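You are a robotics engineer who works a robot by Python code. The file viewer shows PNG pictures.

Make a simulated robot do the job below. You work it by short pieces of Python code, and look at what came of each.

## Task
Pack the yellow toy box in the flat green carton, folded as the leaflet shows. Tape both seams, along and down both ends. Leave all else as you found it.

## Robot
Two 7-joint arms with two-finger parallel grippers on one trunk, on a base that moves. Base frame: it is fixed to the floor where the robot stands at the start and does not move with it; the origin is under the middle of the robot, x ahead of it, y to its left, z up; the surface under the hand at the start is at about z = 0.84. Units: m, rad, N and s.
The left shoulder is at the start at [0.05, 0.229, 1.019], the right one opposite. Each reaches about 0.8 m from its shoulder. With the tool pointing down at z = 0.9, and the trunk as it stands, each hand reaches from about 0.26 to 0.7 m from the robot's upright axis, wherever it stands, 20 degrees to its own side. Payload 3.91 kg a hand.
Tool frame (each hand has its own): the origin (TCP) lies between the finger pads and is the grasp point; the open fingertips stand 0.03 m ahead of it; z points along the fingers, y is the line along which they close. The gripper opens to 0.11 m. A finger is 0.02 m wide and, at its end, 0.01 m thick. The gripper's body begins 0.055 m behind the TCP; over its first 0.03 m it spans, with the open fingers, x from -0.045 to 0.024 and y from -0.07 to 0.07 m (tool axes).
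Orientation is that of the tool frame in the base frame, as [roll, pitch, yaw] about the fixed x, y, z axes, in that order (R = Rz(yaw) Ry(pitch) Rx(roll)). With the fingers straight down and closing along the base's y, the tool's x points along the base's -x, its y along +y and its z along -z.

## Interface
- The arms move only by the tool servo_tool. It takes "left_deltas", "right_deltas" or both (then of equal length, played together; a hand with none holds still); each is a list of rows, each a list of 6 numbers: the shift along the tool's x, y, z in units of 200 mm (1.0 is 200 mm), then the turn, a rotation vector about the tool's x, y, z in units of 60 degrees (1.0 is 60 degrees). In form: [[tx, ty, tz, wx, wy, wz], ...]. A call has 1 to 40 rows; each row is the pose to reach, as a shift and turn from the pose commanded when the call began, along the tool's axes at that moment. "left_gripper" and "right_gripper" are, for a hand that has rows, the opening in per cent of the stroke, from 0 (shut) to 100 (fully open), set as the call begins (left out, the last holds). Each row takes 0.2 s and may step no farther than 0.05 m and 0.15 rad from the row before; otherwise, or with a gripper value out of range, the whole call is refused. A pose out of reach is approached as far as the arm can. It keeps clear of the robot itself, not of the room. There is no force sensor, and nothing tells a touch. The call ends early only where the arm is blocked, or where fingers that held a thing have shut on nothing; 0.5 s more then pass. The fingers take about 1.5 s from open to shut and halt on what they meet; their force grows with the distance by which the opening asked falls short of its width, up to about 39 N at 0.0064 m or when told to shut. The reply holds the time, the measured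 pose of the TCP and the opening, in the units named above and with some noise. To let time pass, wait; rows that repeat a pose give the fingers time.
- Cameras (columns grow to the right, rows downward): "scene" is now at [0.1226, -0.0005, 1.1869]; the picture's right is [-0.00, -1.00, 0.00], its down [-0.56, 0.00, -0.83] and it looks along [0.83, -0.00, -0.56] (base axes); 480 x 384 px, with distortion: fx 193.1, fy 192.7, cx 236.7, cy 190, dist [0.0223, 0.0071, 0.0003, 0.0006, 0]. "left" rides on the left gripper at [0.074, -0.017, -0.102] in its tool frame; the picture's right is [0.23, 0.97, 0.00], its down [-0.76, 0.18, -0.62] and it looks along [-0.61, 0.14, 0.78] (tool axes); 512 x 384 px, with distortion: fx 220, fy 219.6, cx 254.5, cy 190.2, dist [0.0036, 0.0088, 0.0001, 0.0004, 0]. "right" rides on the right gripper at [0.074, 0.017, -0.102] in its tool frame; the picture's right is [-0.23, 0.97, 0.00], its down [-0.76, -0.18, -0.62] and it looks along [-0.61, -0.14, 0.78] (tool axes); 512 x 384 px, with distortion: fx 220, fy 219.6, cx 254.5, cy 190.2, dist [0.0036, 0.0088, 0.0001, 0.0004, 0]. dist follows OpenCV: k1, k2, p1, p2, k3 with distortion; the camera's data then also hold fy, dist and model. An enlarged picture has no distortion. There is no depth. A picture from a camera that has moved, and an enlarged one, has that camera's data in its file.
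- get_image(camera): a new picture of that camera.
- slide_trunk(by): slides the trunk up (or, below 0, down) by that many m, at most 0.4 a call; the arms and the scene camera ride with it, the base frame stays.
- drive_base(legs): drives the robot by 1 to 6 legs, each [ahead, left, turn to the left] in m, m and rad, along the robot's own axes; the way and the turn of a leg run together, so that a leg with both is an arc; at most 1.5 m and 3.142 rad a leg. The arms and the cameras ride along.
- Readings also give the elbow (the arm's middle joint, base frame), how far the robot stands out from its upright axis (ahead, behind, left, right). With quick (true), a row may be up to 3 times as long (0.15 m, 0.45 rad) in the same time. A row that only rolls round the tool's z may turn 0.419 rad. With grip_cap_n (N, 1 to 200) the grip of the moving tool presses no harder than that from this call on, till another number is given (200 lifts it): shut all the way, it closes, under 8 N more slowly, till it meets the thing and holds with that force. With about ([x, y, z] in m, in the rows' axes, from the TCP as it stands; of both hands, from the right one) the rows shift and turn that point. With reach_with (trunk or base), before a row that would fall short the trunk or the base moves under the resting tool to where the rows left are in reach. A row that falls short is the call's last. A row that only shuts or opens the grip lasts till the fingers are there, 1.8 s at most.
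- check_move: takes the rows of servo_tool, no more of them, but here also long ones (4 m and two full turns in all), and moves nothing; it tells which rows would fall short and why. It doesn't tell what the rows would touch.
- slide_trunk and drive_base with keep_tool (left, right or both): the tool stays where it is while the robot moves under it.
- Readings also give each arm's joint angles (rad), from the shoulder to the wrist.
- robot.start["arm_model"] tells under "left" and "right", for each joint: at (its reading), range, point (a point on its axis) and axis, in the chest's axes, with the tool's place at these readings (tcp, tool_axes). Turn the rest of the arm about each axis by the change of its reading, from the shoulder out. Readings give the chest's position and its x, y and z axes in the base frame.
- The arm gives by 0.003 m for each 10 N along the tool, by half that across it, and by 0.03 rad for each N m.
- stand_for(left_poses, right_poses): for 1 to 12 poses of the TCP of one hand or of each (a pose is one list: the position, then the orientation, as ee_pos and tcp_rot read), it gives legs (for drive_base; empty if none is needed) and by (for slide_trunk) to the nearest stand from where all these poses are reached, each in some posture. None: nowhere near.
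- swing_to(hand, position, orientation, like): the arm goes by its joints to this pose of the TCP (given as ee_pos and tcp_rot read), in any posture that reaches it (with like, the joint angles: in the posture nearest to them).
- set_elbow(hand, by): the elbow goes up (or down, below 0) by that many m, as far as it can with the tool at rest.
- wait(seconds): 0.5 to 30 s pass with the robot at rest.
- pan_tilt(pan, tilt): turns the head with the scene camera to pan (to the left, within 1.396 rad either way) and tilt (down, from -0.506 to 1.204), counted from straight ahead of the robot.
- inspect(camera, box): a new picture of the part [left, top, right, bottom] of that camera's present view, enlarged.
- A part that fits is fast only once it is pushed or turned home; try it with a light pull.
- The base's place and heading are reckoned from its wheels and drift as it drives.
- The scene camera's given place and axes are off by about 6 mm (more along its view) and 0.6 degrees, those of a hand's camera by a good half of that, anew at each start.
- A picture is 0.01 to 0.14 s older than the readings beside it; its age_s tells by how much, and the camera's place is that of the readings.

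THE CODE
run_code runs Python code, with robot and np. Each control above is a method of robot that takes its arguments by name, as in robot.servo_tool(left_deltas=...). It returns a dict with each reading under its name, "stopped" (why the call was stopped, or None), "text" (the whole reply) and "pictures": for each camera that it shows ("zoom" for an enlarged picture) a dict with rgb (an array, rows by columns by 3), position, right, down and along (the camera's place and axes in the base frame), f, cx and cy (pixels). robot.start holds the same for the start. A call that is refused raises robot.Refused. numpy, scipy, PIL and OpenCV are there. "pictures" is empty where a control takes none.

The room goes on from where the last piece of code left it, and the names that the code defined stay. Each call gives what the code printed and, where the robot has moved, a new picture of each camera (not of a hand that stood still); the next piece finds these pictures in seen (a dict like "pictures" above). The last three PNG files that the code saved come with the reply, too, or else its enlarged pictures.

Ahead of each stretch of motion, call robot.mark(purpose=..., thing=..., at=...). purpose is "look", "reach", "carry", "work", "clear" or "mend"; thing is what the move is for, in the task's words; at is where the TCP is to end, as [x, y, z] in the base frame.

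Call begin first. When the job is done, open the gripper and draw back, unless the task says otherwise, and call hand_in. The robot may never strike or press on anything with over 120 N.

Request:
begin()

```text
The code runs in /workdir/runs/start0.
time: 0.0
left_ee_pos: [0.4042, 0.2574, 1.068]
left_tcp_rot: [-3.14, 0.001, -3.141]
left_opening: 0.11
left_joint angles: [2.089, 0.906, -1.47, 1.717, 1.997, -2.011, 0.925]
left_elbow: [0.2271, 0.4624, 1.1221]
right_ee_pos: [0.4873, -0.1063, 1.0098]
right_tcp_rot: [-3.142, 0.0, -3.141]
right_opening: 0.1098
right_joint angles: [1.724, 0.401, -1.206, 1.417, -1.487, 2.011, -2.08]
right_elbow: [0.3405, -0.3326, 1.0723]
trunk travel left (down, up): [-0.239, 0.264]
robot x, y, heading: [-0.0014, -0.0024, 0.007]
stands out: [0.534, 0.295, 0.526, 0.404]
chest position: [-0.0006, -0.0011, 1.019]
chest axes: [[1.0, 0.0, 0.0], [0.0, 1.0, 0.0], [0.0, 0.0, 1.0]]
head pan, tilt: [-0.005, 0.597]
at 0 s; pictures: scene, right, left
```

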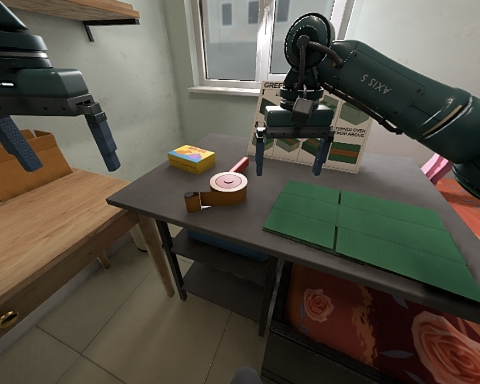

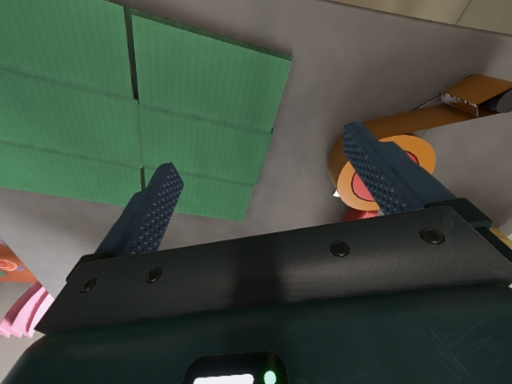

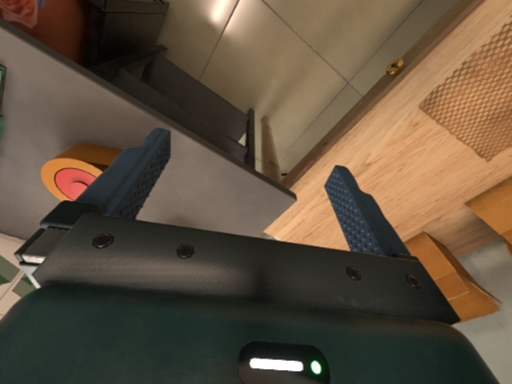

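```python
import json
print(robot.start.keys())
print(robot.start['text'])
print(json.dumps(robot.start['arm_model'], default=str))
from PIL import Image
def save(p, name):
    Image.fromarray(p['rgb']).save(name)
r=robot.inspect(camera='scene', box=[240,70,380,182]); print(r['text']); save(r['pictures']['zoom'],'a.png')
r=robot.inspect(camera='scene', box=[155,130,275,226]); save(r['pictures']['zoom'],'b.png')
r=robot.inspect(camera='scene', box=[250,150,480,334]); save(r['pictures']['zoom'],'c.png')
print({k:v for k,v in r['pictures']['zoom'].items() if k!='rgb'}, r['pictures']['zoom']['rgb'].shape)
```

```text
dict_keys(['stopped', 'text', 'time', 'left_ee_pos', 'left_tcp_rot', 'left_opening', 'left_joint angles', 'left_elbow', 'right_ee_pos', 'right_tcp_rot', 'right_opening', 'right_joint angles', 'right_elbow', 'trunk travel left (down, up)', 'robot x, y, heading', 'stands out', 'chest position', 'chest axes', 'head pan, tilt', 'pictures', 'arm_model'])
time: 0.0
left_ee_pos: [0.4042, 0.2574, 1.068]
left_tcp_rot: [-3.14, 0.001, -3.141]
left_opening: 0.11
left_joint angles: [2.089, 0.906, -1.47, 1.717, 1.997, -2.011, 0.925]
left_elbow: [0.2271, 0.4624, 1.1221]
right_ee_pos: [0.4873, -0.1063, 1.0098]
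right_tcp_rot: [-3.142, 0.0, -3.141]
right_opening: 0.1098
right_joint angles: [1.724, 0.401, -1.206, 1.417, -1.487, 2.011, -2.08]
right_elbow: [0.3405, -0.3326, 1.0723]
trunk travel left (down, up): [-0.239, 0.264]
robot x, y, heading: [-0.0014, -0.0024, 0.007]
stands out: [0.534, 0.295, 0.526, 0.404]
chest position: [-0.0006, -0.0011, 1.019]
chest axes: [[1.0, 0.0, 0.0], [0.0, 1.0, 0.0], [0.0, 0.0, 1.0]]
head pan, tilt: [-0.005, 0.597]
{"left": {"at": [2.08951, 0.90652, -1.46992, 1.71793, 1.99596, -2.0101, 0.9245], "range": [[-1.15192, 2.96706], [-0.40143, 2.56563], [-2.56563, 2.56563], [0.03491, 2.51327], [-2.86234, 2.86234], [-2.00713, 2.00713], [-3.00197, 3.00197]], "point": [[0.05, 0.1646, 0.0], [0.05, 0.229, 0.0], [0.0998, 0.3022, 0.0284], [0.2286, 0.4608, 0.1042], [0.2933, 0.4053, 0.1526], [0.4046, 0.258, 0.2395], [0.4045, 0.2579, 0.1845]], "axis": [[0.0, -1.0, 0.0], [-0.4957, 0.0, 0.8685], [-0.5354, -0.7874, -0.3056], [0.5621, -0.0621, -0.8247], [-0.5452, 0.7221, -0.426], [-0.7984, -0.6021, 0.0012], [0.0005, 0.0014, 1.0]], "slides": [false, false, false, false, false, false, false], "tcp": [0.4045, 0.2577, 0.0495], "tool_axes": [[-1.0, 0.0002, 0.0005], [0.0002, 1.0, -0.0014], [-0.0005, -0.0014, -1.0]]}, "right": {"at": [1.72404, 0.40143, -1.20532, 1.41721, -1.4865, 2.00992, -2.08061], "range": [[-1.15192, 2.96706], [-0.40143, 2.56563], [-2.56563, 2.56563], [0.03491, 2.51327], [-2.86234, 2.86234], [-2.00713, 2.00713], [-3.00197, 3.00197]], "point": [[0.05, -0.1646, 0.0], [0.05, -0.229, 0.0], [0.1346, -0.2653, 0.0131], [0.3381, -0.3329, 0.0517], [0.3976, -0.2675, 0.0941], [0.4877, -0.1063, 0.1809], [0.4877, -0.1063, 0.1259]], "axis": [[0.0, -1.0, 0.0], [0.1527, 0.0, -0.9883], [0.9097, -0.3907, 0.1405], [-0.2806, -0.3289, 0.9017], [0.4416, 0.7899, 0.4255], [-0.8728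, 0.4881, -0.0002], [0.0003, 0.0003, -1.0]], "slides": [false, false, false, false, false, false, false], "tcp": [0.4877, -0.1063, -0.0091], "tool_axes": [[-1.0, 0.0002, -0.0003], [0.0002, 1.0, 0.0003], [0.0003, 0.0003, -1.0]]}}
3.45 times; it has an f, cx and cy of its own
{'position': array([ 1.2260e-01, -5.0000e-04,  1.1869e+00]), 'right': array([-0.0047, -1.    ,  0.    ]), 'down': array([-0.5622,  0.0026, -0.827 ]), 'along': array([ 0.827 , -0.0039, -0.5622]), 'f': 407.0, 'cx': -17.8, 'cy': 84.3, 'age_s': 0.041} (384, 480, 3)
at 0 s; pictures: a.png, b.png, c.png
```

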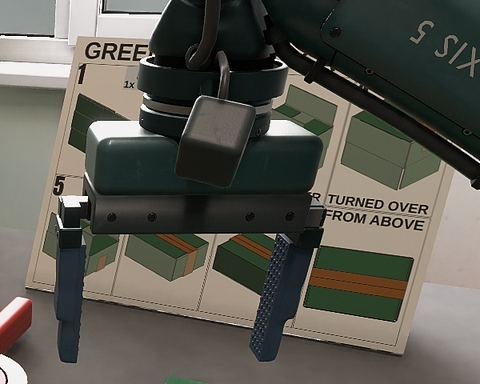

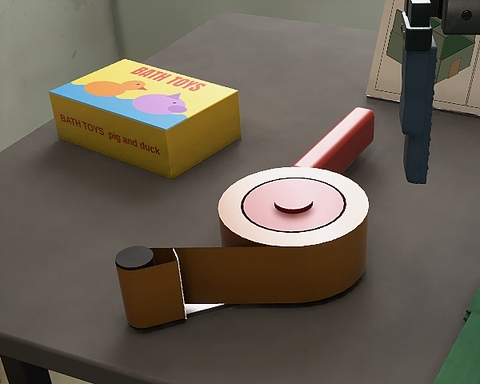

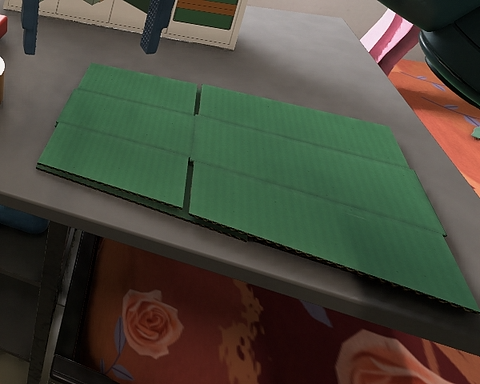

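```python
import cv2
from scipy.spatial.transform import Rotation as Rot
np.set_printoptions(precision=4, suppress=True)
S0=robot.start['pictures']
print({k:v for k,v in S0['scene'].items() if k!='rgb'})
print({k:v for k,v in S0['right'].items() if k!='rgb'})
def ray(p,u,v):
    f=p['f']; fy=p.get('fy',f)
    if 'dist' in p and p['dist'] is not None:
        K=np.array([[f,0,p['cx']],[0,fy,p['cy']],[0,0,1.]])
        x,y=cv2.undistortPoints(np.array([[[u,v]]],float),K,np.array(p['dist'],float))[0,0]
    else:
        x=(u-p['cx'])/f; y=(v-p['cy'])/fy
    d=np.array(p['along'])+x*np.array(p['right'])+y*np.array(p['down'])
    return np.array(p['position'],float), d/np.linalg.norm(d)
def onz(p,u,v,z):
    o,d=ray(p,u,v); return o+d*(z-o[2])/d[2]
def proj(p,X):
    X=np.atleast_2d(np.array(X,float))-np.array(p['position'])
    c=np.stack([X@np.array(p['right']),X@np.array(p['down']),X@np.array(p['along'])],1)
    f=p['f']; fy=p.get('fy',f)
    K=np.array([[f,0,p['cx']],[0,fy,p['cy']],[0,0,1.]])
    d=np.array(p['dist'],float) if p.get('dist') is not None else np.zeros(5)
    return cv2.projectPoints(c,np.zeros(3),np.zeros(3),K,d)[0][:,0]
def tri(obs):
    A=np.zeros((3,3));b=np.zeros(3)
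    rs=[ray(*o) for o in obs]
    for o,d in rs:
        M=np.eye(3)-np.outer(d,d);A+=M;b+=M@o
    X=np.linalg.solve(A,b)
    return X,[float(np.linalg.norm(np.cross(X-o,d))) for o,d in rs]
print('carton near-left',tri([(S0['scene'],263,228),(S0['right'],293,60)]))
print('carton far-left',tri([(S0['scene'],288,180),(S0['right'],244,220)]))
print('slit',tri([(S0['scene'],335,249),(S0['right'],128,7)]))
print('table corner',tri([(S0['scene'],106,200),(S0['left'],297,197)]))
for uv in [(106,200),(480,312),(212,133),(415,159),(263,228),(288,180),(335,249),(339,191),(437,210),(478,296),(228,203),(195,211)]:
    print(uv,onz(S0['scene'],*uv,0.84))
r=robot.inspect(camera='right', box=[0,0,300,225]); save(r['pictures']['zoom'],'a.png')
r=robot.inspect(camera='right', box=[312,60,512,230]); save(r['pictures']['zoom'],'b.png')
r=robot.inspect(camera='scene', box=[255,190,355,270]); save(r['pictures']['zoom'],'c.png')
```

```text
{'position': array([ 0.1226, -0.0005,  1.1869]), 'right': array([-0.0047, -1.    ,  0.    ]), 'down': array([-0.5622,  0.0026, -0.827 ]), 'along': array([ 0.827 , -0.0039, -0.5622]), 'f': 193.1, 'cx': 236.7, 'cy': 190.0, 'fy': 192.7, 'dist': array([0.0223, 0.0071, 0.0003, 0.0006, 0.    ]), 'model': 'radial', 'age_s': 0.041}
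{'position': array([ 0.4134, -0.0886,  1.1122]), 'right': array([ 0.2274,  0.9738, -0.001 ]), 'down': array([ 0.761 , -0.1771,  0.6241]), 'along': array([ 0.6076, -0.1427, -0.7813]), 'f': 220.0, 'cx': 254.5, 'cy': 190.2, 'fy': 219.6, 'dist': array([0.0036, 0.0088, 0.0001, 0.0004, 0.    ]), 'model': 'radial', 'age_s': 0.029}
carton near-left (array([ 0.457 , -0.062 ,  0.8501]), [0.003642264407473248, 0.0036422644074732132])
carton far-left (array([ 0.6723, -0.1705,  0.8536]), [0.0029158395319398202, 0.0029158395319400206])
slit (array([ 0.3837, -0.199 ,  0.8618]), [0.003767200048201554, 0.0037672000482015535])
table corner (array([0.5877, 0.3867, 0.8357]), [0.00041291332276723253, 0.00041291332276722375])
(106, 200) [0.5824 0.3818 0.84  ]
(480, 312) [ 0.2828 -0.391   0.84  ]
(212, 133) [1.2063 0.1337 0.84  ]
(415, 159) [ 0.854 -0.727  0.84 ]
(263, 228) [ 0.465  -0.0672  0.84  ]
(288, 180) [ 0.6936 -0.1803  0.84  ]
(335, 249) [ 0.4017 -0.2169  0.84  ]
(339, 191) [ 0.6259 -0.3249  0.84  ]
(437, 210) [ 0.5344 -0.5429  0.84  ]
(478, 296) [ 0.3078 -0.4141  0.84  ]
(228, 203) [0.5657 0.0227 0.84  ]
(195, 211) [0.5305 0.1123 0.84  ]
at 0 s; pictures: a.png, b.png, c.png
```

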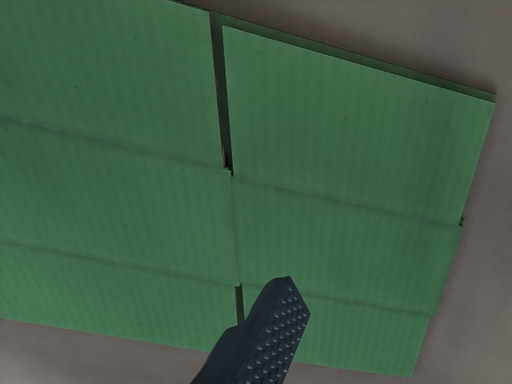

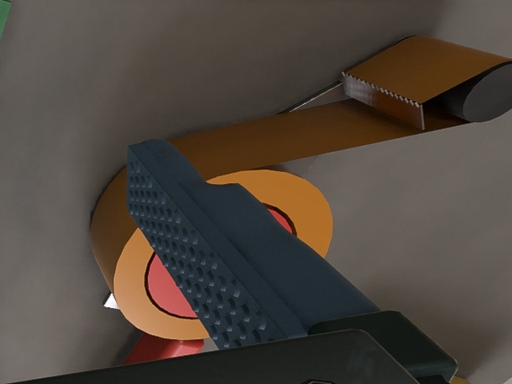

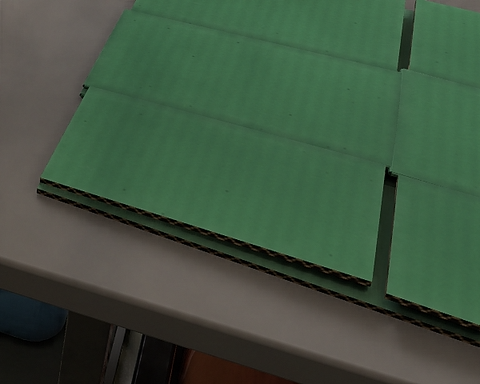

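```python
from scipy.spatial.transform import Slerp
LAST=robot.start
def meas(h,r=None):
    r=r or LAST
    return np.array(r[h+'_ee_pos'],float), Rot.from_euler('xyz',r[h+'_tcp_rot']).as_matrix()
CMD={h:meas(h) for h in ('left','right')}
def sync(r,hands=('left','right')):
    global LAST
    LAST=r
    for h in hands: CMD[h]=meas(h,r)
def rv(R): return Rot.from_matrix(R).as_rotvec()
def RV(v): return Rot.from_rotvec(np.array(v,float)).as_matrix()
def interp(a,b,n):
    w=rv(a[1].T@b[1])
    return [(a[0]+(b[0]-a[0])*t, a[1]@RV(w*t)) for t in np.arange(1,n+1)/n]
def nsteps(a,b,ds=0.04,da=0.13):
    return max(1,int(np.ceil(np.linalg.norm(b[0]-a[0])/ds-1e-6)),int(np.ceil(np.linalg.norm(rv(a[1].T@b[1]))/da-1e-6)))
def path(h,wps,ds=0.04,da=0.13,start=None):
    a=start or CMD[h]; out=[]
    for w in wps:
        b=(np.array(w[0],float), a[1] if w[1] is None else w[1])
        d=w[2] if len(w)>2 else ds
        out+=interp(a,b,nsteps(a,b,d,da)); a=b
    return out
def rows(h,poses,base=None):
    p0,R0=base or CMD[h]
    return [list(map(float,np.r_[R0.T@(p-p0)/0.2, rv(R0.T@R)/np.radians(60)])) for p,R in poses]
def play(L=None,R=None,lg=None,rg=None,verbose=True,**kw):
    global LAST
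    P={}
    if L: P['left']=list(L)
    if R: P['right']=list(R)
    n=max(len(v) for v in P.values())
    for h in P: P[h]+= [P[h][-1]]*(n-len(P[h]))
    for i in range(0,n,40):
        a=dict(kw)
        for h in P: a[h+'_deltas']=rows(h,P[h][i:i+40])
        if i==0:
            if lg is not None: a['left_gripper']=lg
            if rg is not None: a['right_gripper']=rg
        r=robot.servo_tool(**a); LAST=r
        for h in P: CMD[h]=P[h][min(n,i+40)-1]
        if r['stopped']:
            print('STOPPED',r['stopped']); print(r['text']); sync(r,P.keys()); break
    if verbose:
        for h in P:
            m=meas(h); print(h,'t',r['time'],'pos',m[0],'err mm',np.round((m[0]-P[h][-1][0])*1000,1),'rot err',np.round(rv(m[1]@P[h][-1][1].T),3),'open',r[h+'_opening'])
    return r
def chk(L=None,R=None):
    a={}
    if L: a['left_deltas']=rows('left',L)
    if R: a['right_deltas']=rows('right',R)
    r=robot.check_move(**a); return r['text']
tgt=[0.34,-0.36,1.07]
P=path('right',[(tgt,None)])
print(chk(R=P))
robot.mark(purpose='look',thing='leaflet',at=tgt)
r=play(R=P); print(r['text'])
r=robot.inspect(camera='scene', box=[240,72,380,184]); save(r['pictures']['zoom'],'a.png')
r=robot.inspect(camera='scene', box=[248,78,328,142]); save(r['pictures']['zoom'],'b.png')
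r=robot.inspect(camera='scene', box=[298,80,378,144]); save(r['pictures']['zoom'],'c.png')
```

```text
every row is in reach
right t 2.1 pos [ 0.3394 -0.3585  1.071 ] err mm [-0.6  1.5  1. ] rot err [ 0.003 -0.002  0.001] open 0.1098
time: 2.1
left_ee_pos: [0.4042, 0.2575, 1.068]
left_tcp_rot: [-3.14, 0.001, -3.141]
left_opening: 0.11
left_joint angles: [2.089, 0.908, -1.47, 1.719, 1.997, -2.009, 0.925]
left_elbow: [0.2297, 0.4605, 1.1231]
right_ee_pos: [0.3394, -0.3585, 1.071]
right_tcp_rot: [3.138, 0.002, -3.14]
right_opening: 0.1098
right_joint angles: [2.62, 1.211, -1.997, 1.854, -1.059, 2.009, -2.461]
right_elbow: [0.1198, -0.5146, 1.1239]
right joints allow a turn about the tool's z of: [5.411, -0.524]
trunk travel left (down, up): [-0.239, 0.264]
robot x, y, heading: [-0.0014, -0.0024, 0.007]
stands out: [0.452, 0.295, 0.526, 0.58]
chest position: [-0.0005, -0.0011, 1.0192]
chest axes: [[1.0, 0.0001, -0.0001], [-0.0001, 1.0, 0.0], [0.0001, 0.0, 1.0]]
head pan, tilt: [-0.005, 0.597]
at 2 s; pictures: scene, right, a.png, b.png, c.png
```

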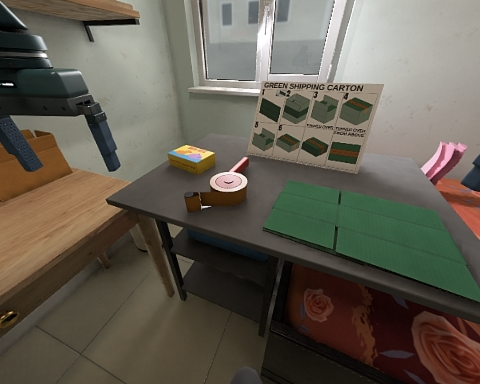

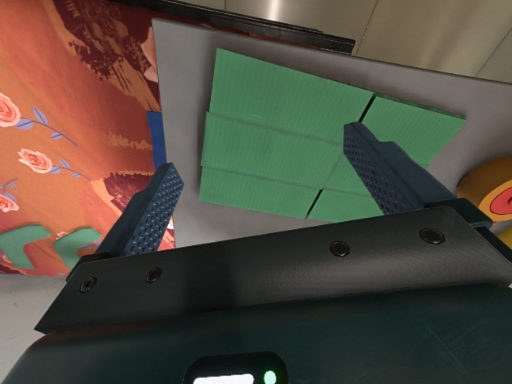

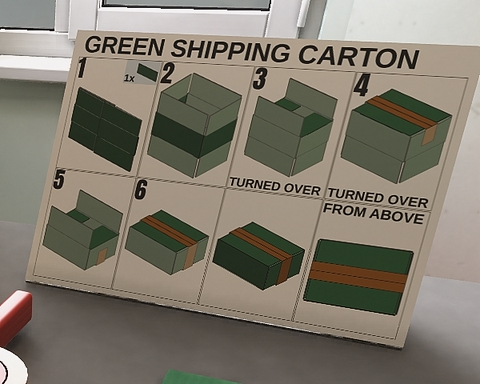

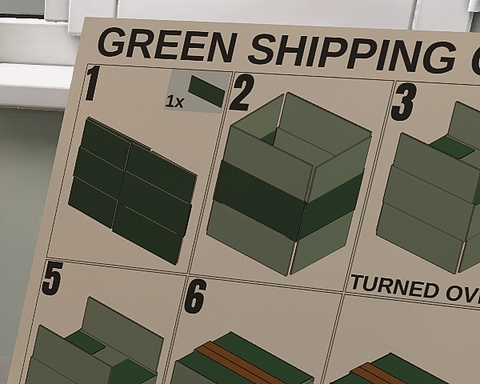

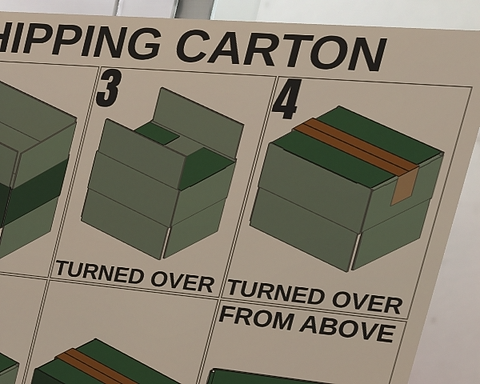

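```python
S1=dict(seen)
def zoom(cam,box,name=None,scale=1):
    r=robot.inspect(camera=cam, box=[int(b) for b in box]); p=r['pictures']['zoom']
    if name:
        im=Image.fromarray(p['rgb'])
        if scale!=1: im=im.resize((int(im.width*scale),int(im.height*scale)),Image.LANCZOS)
        im.save(name)
    return p
def mosaic(cam,box,k=4,name=None):
    # undistorted, enlarged composite of the box
    p0=robot.get_image(camera=cam)['pictures'][cam]
    H,W=p0['rgb'].shape[:2]
    f=p0['f']*k
    out=np.zeros((int((box[3]-box[1])*k),int((box[2]-box[0])*k),3),np.uint8)
    cx=(p0['cx']-box[0])*k; cy=(p0['cy']-box[1])*k
    w=int(W/k); h=int(H/k)
    nx=max(1,int(np.ceil((box[2]-box[0]+8-w)/(w*0.9)))+1); ny=max(1,int(np.ceil((box[3]-box[1]+8-h)/(h*0.9)))+1)
    for y in np.linspace(max(0,box[1]-4),min(H,box[3]+4)-h,ny):
        for x in np.linspace(max(0,box[0]-4),min(W,box[2]+4)-w,nx):
            x=int(max(0,x));y=int(max(0,y))
            p=zoom(cam,[x,y,x+w,y+h])
            s=f/p['f']
            M=np.array([[s,0,cx-s*p['cx']],[0,s,cy-s*p['cy']]])
            im=cv2.warpAffine(p['rgb'],M,(out.shape[1],out.shape[0]),flags=cv2.INTER_CUBIC)
            m0=np.zeros(p['rgb'].shape[:2],np.uint8); m0[2:-2,2:-2]=1
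            m=cv2.warpAffine(m0,M,(out.shape[1],out.shape[0]),flags=cv2.INTER_NEAREST)>0
            out[m]=im[m]
    q=dict(position=p['position'],right=p['right'],down=p['down'],along=p['along'],f=f,cx=cx,cy=cy,rgb=out)
    if name: save(q,name)
    return q
Ma=mosaic('scene',[244,78,388,178],6,'a.png')
Mb=mosaic('scene',[160,138,260,218],6,'b.png')
Mc=mosaic('right',[140,10,512,240],3,'c.png')
```

```text
at 2 s; pictures: a.png, b.png, c.png
```

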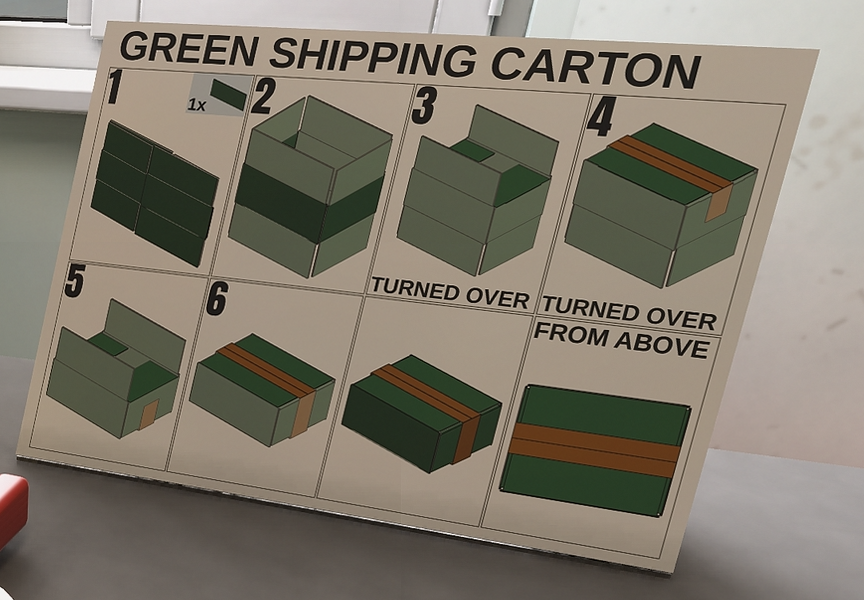

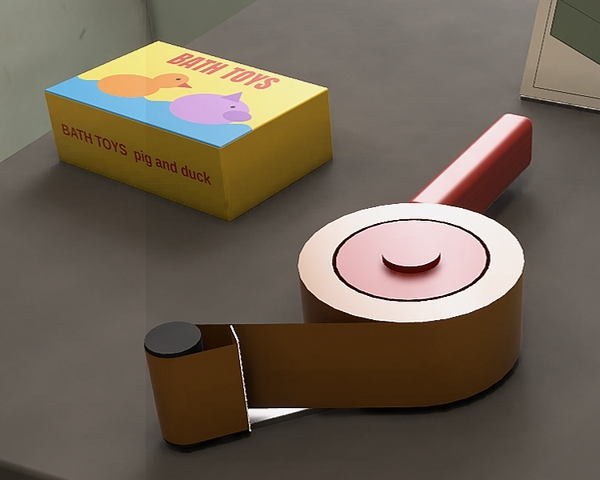

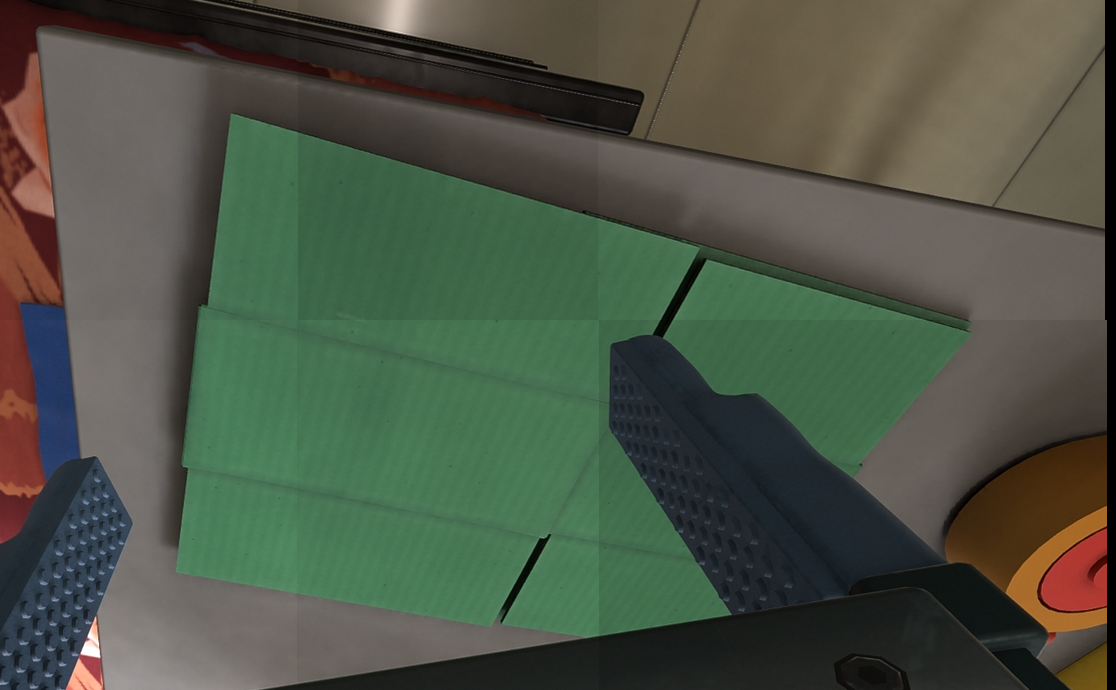

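```python
Ml=mosaic('left',[0,100,200,300],4)
Ms_full=mosaic('scene',[90,70,480,330],3)
robot.mark(purpose='look',thing='flat green carton',at=[0.34,-0.36,1.07])
r=robot.pan_tilt(pan=-0.55,tilt=0.85); print(r['text'])
Md=mosaic('scene',[60,60,420,300],3,'a.png')
save(Ml,'b.png')
```

```text
time: 3.5
left_ee_pos: [0.4041, 0.2574, 1.068]
left_tcp_rot: [-3.14, 0.001, -3.141]
left_opening: 0.11
left_joint angles: [2.089, 0.908, -1.47, 1.717, 1.997, -2.011, 0.925]
left_elbow: [0.2264, 0.4617, 1.1218]
right_ee_pos: [0.3389, -0.3564, 1.0712]
right_tcp_rot: [3.142, 0.0, -3.141]
right_opening: 0.1098
right_joint angles: [2.616, 1.21, -1.991, 1.857, -1.058, 2.011, -2.456]
right_elbow: [0.1198, -0.5146, 1.1239]
trunk travel left (down, up): [-0.239, 0.264]
robot x, y, heading: [-0.0014, -0.0024, 0.007]
stands out: [0.452, 0.295, 0.526, 0.58]
chest position: [-0.0006, -0.0011, 1.0191]
chest axes: [[1.0, 0.0, 0.0], [0.0, 1.0, 0.0], [0.0, 0.0, 1.0]]
head pan, tilt: [-0.548, 0.85]
at 3 s; pictures: scene, a.png, b.png
```

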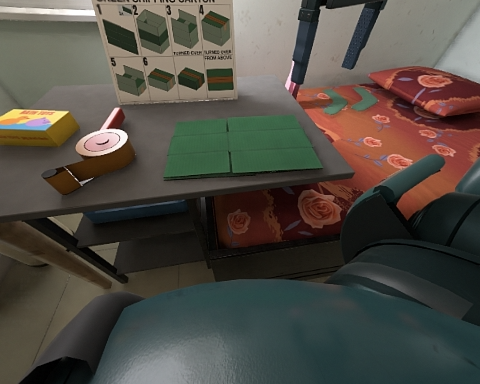

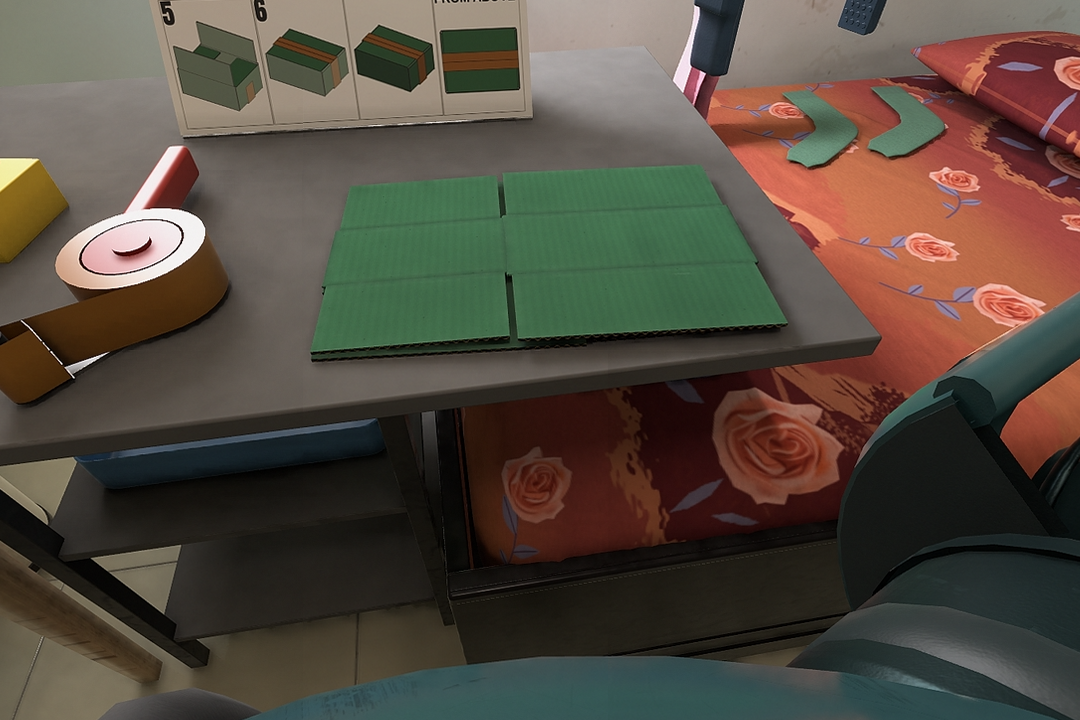

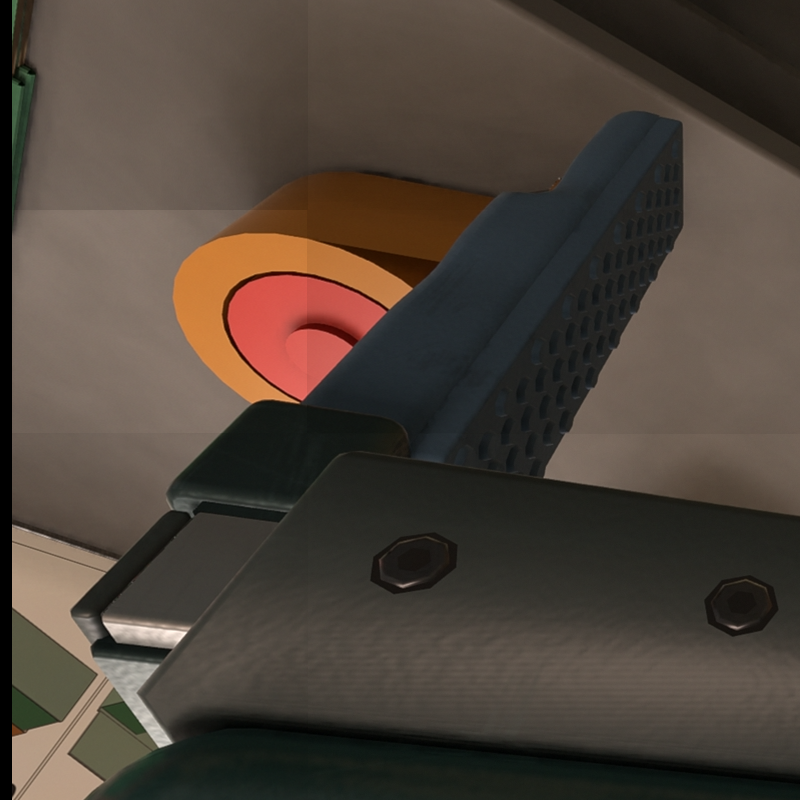

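```python
Me=mosaic('scene',[155,105,335,190],6,'a.png')
pts={'NL':((312,352),(970,330)),'NR':((787,324),(231,114)),'FR':((702,165),(176,572)),'slitN_L':((510,337),(707,259)),'slitN_R':((518,336),(699,248)),'slitF_R':((504,172),(493,627)),'slitF_in':((503,215),(545,536)),
'R crease near':((758,262),(199,305)),'R crease far':((726,205),(182,466)),'table corner':((881,338),(38,27)),'lower end':((587,344),(584,211))}
for k,(a,b) in pts.items(): print(k,tri([(Md,*a),(Mc,*b)]))
for h in('left','right'): print(h,LAST[h+'_joint angles'])
```

```text
NL (array([ 0.4559, -0.0643,  0.8511]), [0.0006034297449556802, 0.0006034297449557372])
NR (array([ 0.2853, -0.3915,  0.8573]), [0.0014788387010178643, 0.0014788387010177477])
FR (array([ 0.5065, -0.5042,  0.8609]), [0.0019038894960486585, 0.0019038894960487786])
slitN_L (array([ 0.3872, -0.1988,  0.857 ]), [0.0018516237267482696, 0.0018516237267482772])
slitN_R (array([ 0.3813, -0.2034,  0.8596]), [0.0008898046531402482, 0.0008898046531403549])
slitF_R (array([ 0.5992, -0.3153,  0.8633]), [0.0013983111685687388, 0.0013983111685687906])
slitF_in (array([ 0.5331, -0.2771,  0.8594]), [0.0004163765504344808, 0.00041637655043435455])
R crease near (array([ 0.3544, -0.4312,  0.858 ]), [0.0013642698276566056, 0.0013642698276566136])
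R crease far (array([ 0.4361, -0.472 ,  0.8591]), [0.0012200930011146945, 0.0012200930011147535])
table corner (array([ 0.2419, -0.4577,  0.8441]), [0.0011638304944894162, 0.0011638304944894158])
lower end (array([ 0.3567, -0.2507,  0.8482]), [0.0016304291141835186, 0.001630429114183457])
left [2.089, 0.908, -1.47, 1.719, 1.997, -2.009, 0.925]
right [2.62, 1.211, -1.997, 1.854, -1.059, 2.009, -2.461]
at 3 s; pictures: a.png
```

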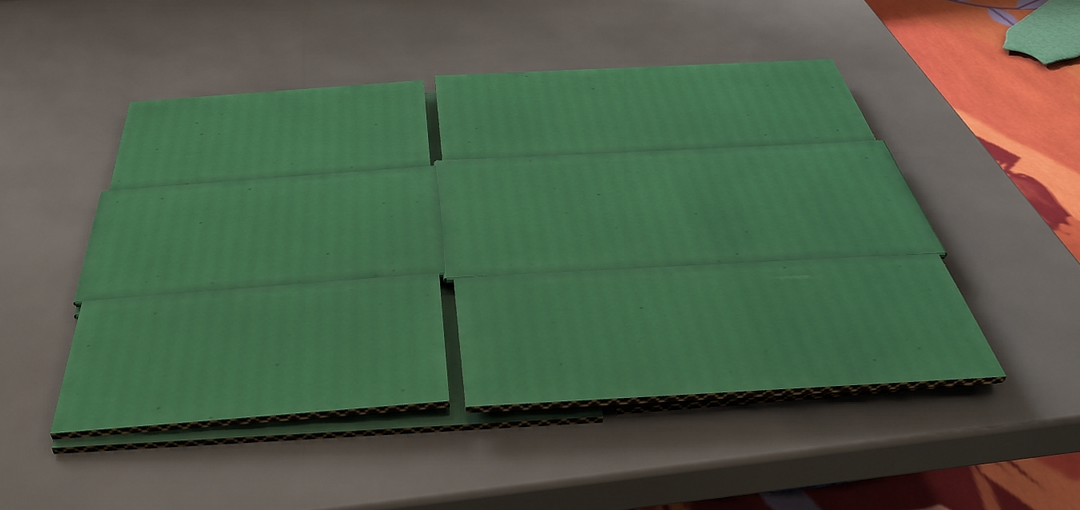

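```python
ZT=0.843
print('hub',tri([(Mb,411,258),(Ml,325,352)]))
print('hub',tri([(Mb,411,258),(Md,132,243),(Ml,325,352)]))
for k,uv,z in [('roller top',(174,337),0.896),('roller top L',(145,340),0.896),('roller top R',(203,336),0.896),('blade back',(232,325),0.896),('blade edge',(240,345),0.896),('blade edge bot',(250,431),0.846),('roll c',(411,260),0.896),('roll L',(299,258),0.896),('roll R',(524,265),0.896),('h end bot',(531,163),0.843),('h end top',(531,120),0.875),('h end top L',(507,114),0.875),('h near L',(414,201),0.875),('h near R',(442,203),0.875),('h bot near',(483,211),0.843),
  ('toy b near',(229,221),ZT),('toy b left',(60,160),ZT),('toy b right',(332,158),ZT),('toy t near',(220,149),0.89),('toy t left',(45,90),0.89),('toy t right',(328,87),0.89),('toy t far',(160,41),0.89)]:
    print(k,onz(Mb,*uv,z))
print('leaflet',onz(Ma,17,459,ZT),onz(Ma,672,576,ZT))
print('table', onz(Md,881,338,ZT),onz(Md,0,447,ZT),onz(Md,644,46,ZT),onz(Mc,38,27,ZT),onz(Mc,1105,229,ZT))
Mf=mosaic('scene',[30,100,150,200],6,'a.png')
save(Ms_full,'b.png')
```

```text
hub (array([0.6029, 0.021 , 0.8932]), [0.0008075673548752094, 0.0008075673548753659])
hub (array([0.6013, 0.0221, 0.8947]), [0.0014666084919282224, 0.0011464832246264824, 0.0009100048302709825])
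roller top [0.5321 0.1217 0.896 ]
roller top L [0.5299 0.1337 0.896 ]
roller top R [0.5328 0.1092 0.896 ]
blade back [0.5411 0.098  0.896 ]
blade edge [0.526  0.0922 0.896 ]
blade edge bot [0.5285 0.0934 0.846 ]
roll c [0.5951 0.021  0.896 ]
roll L [0.5972 0.0747 0.896 ]
roll R [ 0.5904 -0.0329  0.896 ]
h end bot [ 0.8011 -0.0496  0.843 ]
h end top [ 0.7977 -0.0484  0.875 ]
h end top L [ 0.8068 -0.0335  0.875 ]
h near L [0.6919 0.0227 0.875 ]
h near R [0.6895 0.0071 0.875 ]
h bot near [ 0.7375 -0.017   0.843 ]
toy b near [0.726  0.1349 0.843 ]
toy b left [0.8068 0.2584 0.843 ]
toy b right [0.8089 0.0806 0.843 ]
toy t near [0.7269 0.1349 0.89  ]
toy t left [0.8115 0.2601 0.89  ]
toy t right [0.8154 0.0808 0.89  ]
toy t far [0.8956 0.2047 0.89  ]
leaflet [ 0.9027 -0.048   0.843 ] [ 0.7294 -0.4337  0.843 ]
table [ 0.2415 -0.46    0.843 ] [0.4851 0.1446 0.843 ] [ 0.855  -0.7113  0.843 ] [ 0.2428 -0.4574  0.843 ] [ 0.4226 -0.0122  0.843 ]
at 3 s; pictures: a.png, b.png
```

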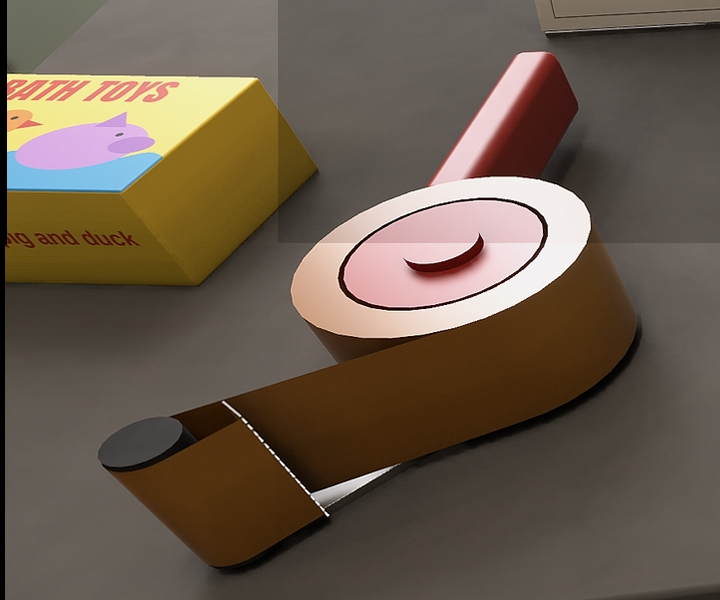

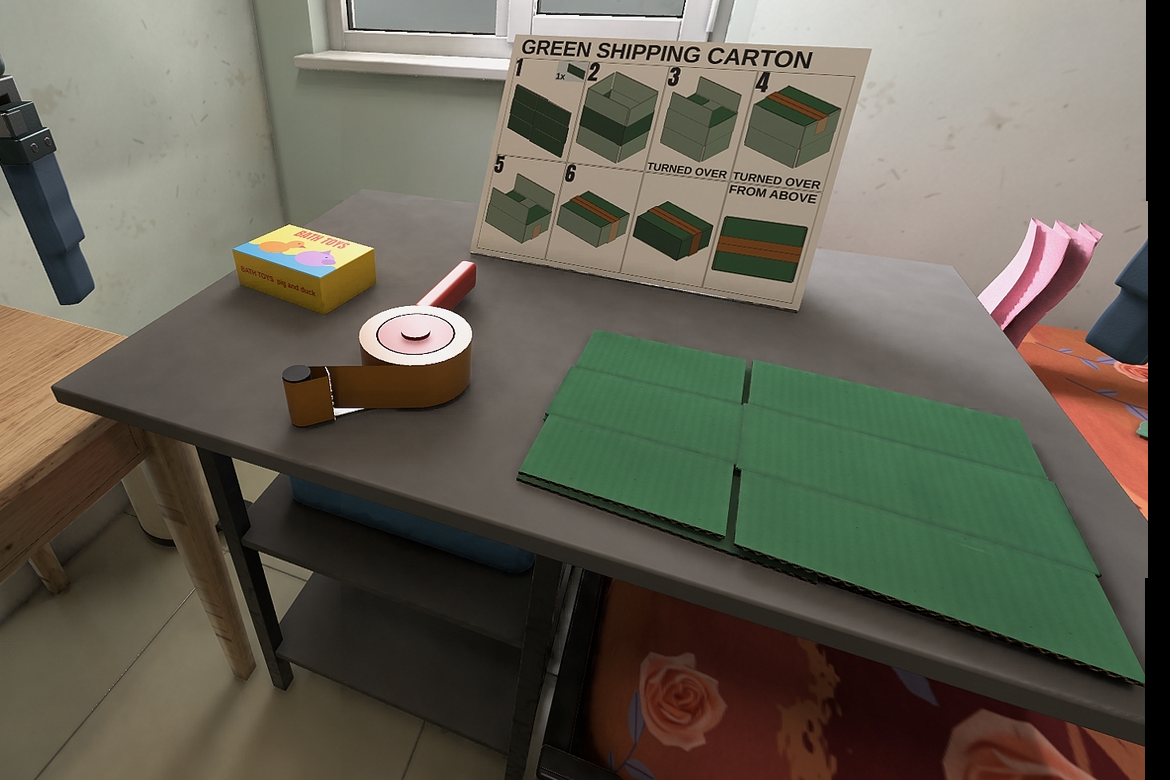

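```python
AM=robot.start['arm_model']
def Rz(a): return RV([0,0,a])
def rotax(ax,a):
    K=np.array([[0,-ax[2],ax[1]],[ax[2],0,-ax[0]],[-ax[1],ax[0],0]]); return np.eye(3)+np.sin(a)*K+(1-np.cos(a))*K@K
AMn={h:dict(at=np.array(AM[h]['at']),rng=np.array(AM[h]['range']),pt=np.array(AM[h]['point']),ax=np.array([np.array(a)/np.linalg.norm(a) for a in AM[h]['axis']]),tcp=np.array(AM[h]['tcp']),T=Rot.from_matrix(np.array(AM[h]['tool_axes']).T).as_matrix()) for h in AM}
def fk(h,q):
    m=AMn[h]; R=np.eye(3); t=np.zeros(3); P=[];A=[]
    for i in range(7):
        P.append(R@m['pt'][i]+t); A.append(R@m['ax'][i])
        Ri=rotax(m['ax'][i],q[i]-m['at'][i]); t=t+R@(m['pt'][i]-Ri@m['pt'][i]); R=R@Ri
    return R@m['tcp']+t,R@m['T'],np.array(P),np.array(A)
def ik(h,p,R,q0,it=60):
    m=AMn[h]; q=np.array(q0,float); lo,hi=m['rng'].T; mid=(lo+hi)/2; hw=(hi-lo)/2
    for k in range(it):
        pp,RR,P,A=fk(h,q)
        e=np.r_[p-pp,0.3*rv(R@RR.T)]
        J=np.vstack([np.cross(A,pp-P).T,0.3*A.T])
        Jp=J.T@np.linalg.inv(J@J.T+1e-4*np.eye(6))
        x=(q-mid)/hw
        dq=Jp@e+(np.eye(7)-Jp@J)@(-0.3*x**5-0.02*x)*(k<it-8)
        n=np.abs(dq).max()
        if n>0.3: dq*=0.3/n
        q=np.clip(q+dq,lo,hi)
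    pp,RR,P,A=fk(h,q)
    return q,np.linalg.norm(np.r_[p-pp,0.3*rv(R@RR.T)]),np.minimum(q-lo,hi-q).min(),P
print(fk('right',LAST['right_joint angles'])[0]+np.array(LAST['chest position']),LAST['right_ee_pos'])
def frame(z,y=None,x=None):
    z=np.array(z,float); z/=np.linalg.norm(z)
    if y is not None:
        y=np.array(y,float); y=y-z*(y@z); y/=np.linalg.norm(y); x=np.cross(y,z)
    else:
        x=np.array(x,float); x=x-z*(x@z); x/=np.linalg.norm(x); y=np.cross(z,x)
    return np.stack([x,y,z],1)
rad=np.radians; UP=np.array([0,0,1.])
def hd(deg): return np.array([np.cos(rad(deg)),np.sin(rad(deg)),0])
U=hd(-22);V=hd(68)
def T(u,v,z=0): return U*u+V*v+UP*(ZT+z)
def toT(p): return np.array([p@U,p@V,p[2]-ZT])
def simseq(h,seq,chest,head,q0=None,pr=True):
    q=np.array(q0 if q0 is not None else LAST[h+'_joint angles']); Rc=Rz(head); chest=np.array(chest)
    pp,RR,_,_=fk(h,q); a=(Rc@pp+chest,Rc@RR)
    for name,p,R in seq:
        b=(np.array(p),R); we=0;wm=9
        for pi,Ri in interp(a,b,nsteps(a,b,0.06,0.25)):
            q,e,mg,P=ik(h,Rc.T@(pi-chest),Rc.T@Ri,q,25); we=max(we,e); wm=min(wm,mg)
        if pr: print(h,name.ljust(12),'q',np.round(q,2),'err %.3f/%.3f margin %.2f/%.2f'%(e,we,mg,wm),'elbow',np.round(toT(Rc@P[3]+chest),2),'wrist',np.round(toT(Rc@P[5]+chest),2))
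        a=b
    return q
print('bed',[ (toT(x[0]),x[1]) for x in [tri([(Mc,643,92),(Md,450,597)])]])
ca=hd(-27.5); cs=hd(-117.5); O=np.array([0.567,-0.119,ZT])
def tilt(dirh,e): return np.array(dirh)*np.cos(rad(e))-UP*np.sin(rad(e))
for headd,ch in [(-24,T(0.02,-0.05,0)*[1,1,0]+[0,0,1.25])]:
    C=T(0.55,-0.08); m=hd(-22+50); t=hd(-22+50-90)
    Ls=[('stop',O-0.02*cs+UP*0.035,frame(tilt(cs,72),x=-ca)),('stop2',O+0.04*cs+UP*0.03,frame(tilt(cs,42),x=-ca)),
        ('gripA',O+0.08*cs-0.11*ca+UP*0.09,frame(ca,y=-cs)),('hang',O+0.08*cs+UP*0.28,frame(-UP,y=-cs)),('stand',C+0.11*m+UP*0.235,frame(-UP,y=m)),
        ('short',C+0.08*m+UP*0.18,frame(tilt(-m,50),y=m)),('long',C-0.05*t+UP*0.2,frame(tilt(t,45),y=m)),
        ('disp',T(0.64,0.27,0.035),frame(-UP,x=-U)),('tape0',C-0.2*m+UP*0.3,frame(t,x=-UP+0.4*m)),('tape1',C+0.08*m+UP*0.37,frame(t,x=-UP)),('tape2',C+0.29*m+UP*0.13,frame(t,x=-UP*0.34-0.94*m))]
    simseq('left',Ls,ch,rad(headd))
    Rs=[('edge',O+0.38*cs+UP*0.04,frame(tilt(-cs,68),x=-ca)),('up',O+0.26*cs+UP*0.18,frame(tilt(-cs,60),x=-ca)),
        ('gripC',O+0.3*cs-0.11*ca+UP*0.09,frame(ca,y=-cs)),('hang',O+0.3*cs+UP*0.28,frame(-UP,y=-cs)),('stand',C-0.11*m+UP*0.235,frame(-UP,y=m)),
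        ('short',C-0.08*m+UP*0.18,frame(tilt(m,50),y=m)),('long',C+0.05*t+UP*0.2,frame(tilt(-t,50),y=m)),('hold2',C+0.08*t+UP*0.12,frame(tilt(-t,50),y=m))]
    simseq('right',Rs,ch,rad(headd))
```

```text
[ 0.3383 -0.3588  1.0712] [0.3394, -0.3585, 1.071]
bed [(array([ 0.3856,  0.0462, -0.3472]), [0.00041735156507987894, 0.00041735156507975404])]
left stop         q [ 1.01  0.57 -1.2   1.14  1.42 -1.29  0.39] err 0.000/0.000 margin 0.72/0.19 elbow [0.32 0.32 0.27] wrist [0.58 0.18 0.22]
left stop2        q [ 0.78  0.42 -0.78  0.95  1.63 -1.31  0.05] err 0.000/0.000 margin 0.70/0.70 elbow [0.3  0.28 0.21] wrist [0.58 0.2  0.16]
left gripA        q [-0.19  0.27 -0.65  1.9  -1.47 -0.63  1.56] err 0.000/0.000 margin 0.62/0.52 elbow [0.04 0.25 0.11] wrist [0.26 0.05 0.09]
left hang         q [ 1.7   0.36 -1.58  1.28  1.68 -1.64  0.87] err 0.000/0.000 margin 0.36/0.23 elbow [0.38 0.26 0.45] wrist [0.56 0.02 0.47]
left stand        q [ 1.57  0.15 -1.5   0.87  1.53 -1.63  0.05] err 0.000/0.000 margin 0.38/0.38 elbow [0.39 0.19 0.41] wrist [0.62 0.   0.43]
left short        q [ 1.38 -0.04 -0.99  0.22  1.59 -1.79 -0.39] err 0.005/0.005 margin 0.19/0.19 elbow [0.38 0.14 0.36] wrist [0.67 0.08 0.33]
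left long         q [ 1.05  0.57 -1.23  1.99  0.71 -1.15  0.69] err 0.000/0.000 margin 0.52/0.45 elbow [0.32 0.32 0.28] wrist [0.41 0.04 0.33]
left disp         q [ 1.13  0.43 -1.09  0.55  1.13 -1.37  0.1 ] err 0.000/0.000 margin 0.51/0.51 elbow [0.35 0.28 0.29] wrist [0.64 0.27 0.23]
left tape0        q [ 0.67  0.02 -1.25  1.99 -0.47 -1.01  0.58] err 0.000/0.000 margin 0.43/0.38 elbow [0.28 0.16 0.17] wrist [ 0.28 -0.11  0.3 ]
left tape1        q [ 0.88  0.58 -0.81  1.9   0.44 -0.55  0.58] err 0.000/0.000 margin 0.61/0.45 elbow [0.3  0.33 0.25] wrist [0.46 0.1  0.37]
left tape2        q [ 1.04  0.51 -1.47  0.67  0.53  0.66  1.98] err 0.000/0.000 margin 0.63/0.63 elbow [0.33 0.3  0.27] wrist [0.59 0.26 0.13]
right edge         q [ 1.08  0.74 -1.39  1.32 -1.54  1.11 -2.62] err 0.000/0.000 margin 0.39/0.04 elbow [ 0.27 -0.48  0.3 ] wrist [ 0.53 -0.35  0.22]
right up           q [ 1.3   0.61 -1.36  1.47 -1.45  1.2  -2.31] err 0.000/0.000 margin 0.69/0.47 elbow [ 0.31 -0.45  0.34] wrist [ 0.54 -0.25  0.34]
right gripC        q [ 1.48 -0.12 -2.57  1.96 -2.86  2.01 -0.25] err 0.102/0.102 margin 0.00/0.00 elbow [ 0.37 -0.24  0.36] wrist [ 0.24 -0.1   0.13]
right hang         q [ 1.79  0.48 -1.71  1.41 -1.37  1.57 -2.17] err 0.000/0.049 margin 0.44/0.00 elbow [ 0.34 -0.42  0.47] wrist [ 0.54 -0.2   0.47]
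right stand        q [ 1.74  0.51 -1.74  1.7  -1.43  1.47 -1.32] err 0.000/0.000 margin 0.53/0.48 elbow [ 0.33 -0.43  0.45] wrist [ 0.48 -0.16  0.42]
right short        q [ 1.24  0.8  -1.44  1.97 -2.03  0.89 -1.25] err 0.000/0.000 margin 0.54/0.54 elbow [ 0.27 -0.5   0.33] wrist [ 0.42 -0.23  0.33]
right long         q [ 1.48 -0.16 -1.5   0.03 -1.11  1.92 -2.21] err 0.018/0.018 margin 0.00/0.00 elbow [ 0.37 -0.22  0.38] wrist [ 0.66 -0.19  0.35]
right hold2        q [ 1.36 -0.12 -1.48  0.03 -1.16  1.82 -2.3 ] err 0.048/0.048 margin 0.00/0.00 elbow [ 0.36 -0.23  0.35] wrist [ 0.66 -0.22  0.28]
at 3 s; pictures: none, as the robot has not moved
```

```python
p=robot.get_image(camera='scene')['pictures']['scene']
print({k:v for k,v in p.items() if k!='rgb'})
for uv in [(245,367),(230,383),(262,383)]:
    print(uv,[onz(S0['scene'],*uv,z) for z in (1.0,0.3)])
for uv in [(135,295),(40,350),(280,280)]:
    print(uv,[onz(p,*uv,z) for z in (1.1,1.0,0.3)])
Image.fromarray(S1['scene']['rgb'][280:,160:340]).resize((900,520),Image.BICUBIC).save('a.png')
zoom('scene',[0,240,180,384],'b.png')
```

```text
{'position': array([ 0.0994, -0.0428,  1.1648]), 'right': array([-0.5214, -0.8533,  0.    ]), 'down': array([-0.6406,  0.3914, -0.6606]), 'along': array([ 0.5637, -0.3444, -0.7507]), 'f': 193.1, 'cx': 236.7, 'cy': 190.0, 'fy': 192.7, 'dist': array([0.0223, 0.0071, 0.0003, 0.0006, 0.    ]), 'model': 'radial', 'age_s': 0.023}
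(245, 367) [array([ 0.1688, -0.0067,  1.    ]), array([ 0.3417, -0.0298,  0.3   ])]
(230, 383) [array([0.1608, 0.004 , 1.    ]), array([0.304 , 0.0209, 0.3   ])]
(262, 383) [array([ 0.1608, -0.018 ,  1.    ]), array([ 0.3038, -0.0836,  0.3   ])]
(135, 295) [array([ 0.1282, -0.0247,  1.1   ]), array([0.1725, 0.0033, 1.    ]), array([0.4832, 0.199 , 0.3   ])]
(40, 350) [array([ 0.1281, -0.0025,  1.1   ]), array([0.1724, 0.0598, 1.    ]), array([0.4826, 0.4956, 0.3   ])]
(280, 280) [array([ 0.1086, -0.0644,  1.1   ]), array([ 0.1229, -0.0978,  1.    ]), array([ 0.2226, -0.3314,  0.3   ])]
at 3 s; pictures: a.png, b.png
```

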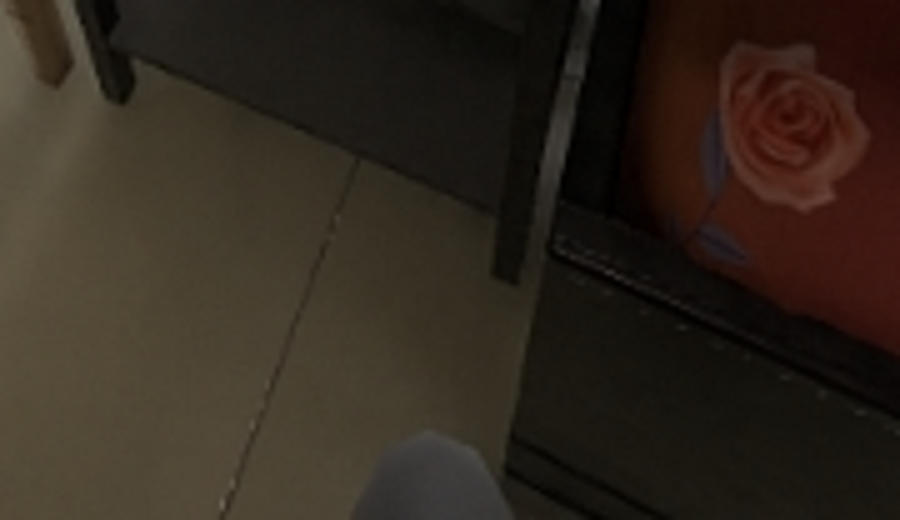

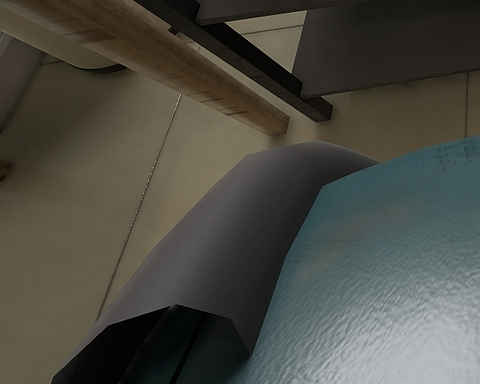

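```python
robot.mark(purpose='look',thing='room beside the table',at=[0.34,-0.36,1.07])
r=robot.pan_tilt(pan=-1.3,tilt=0.4); LAST=r
```

```text
at 5 s; pictures: scene
```

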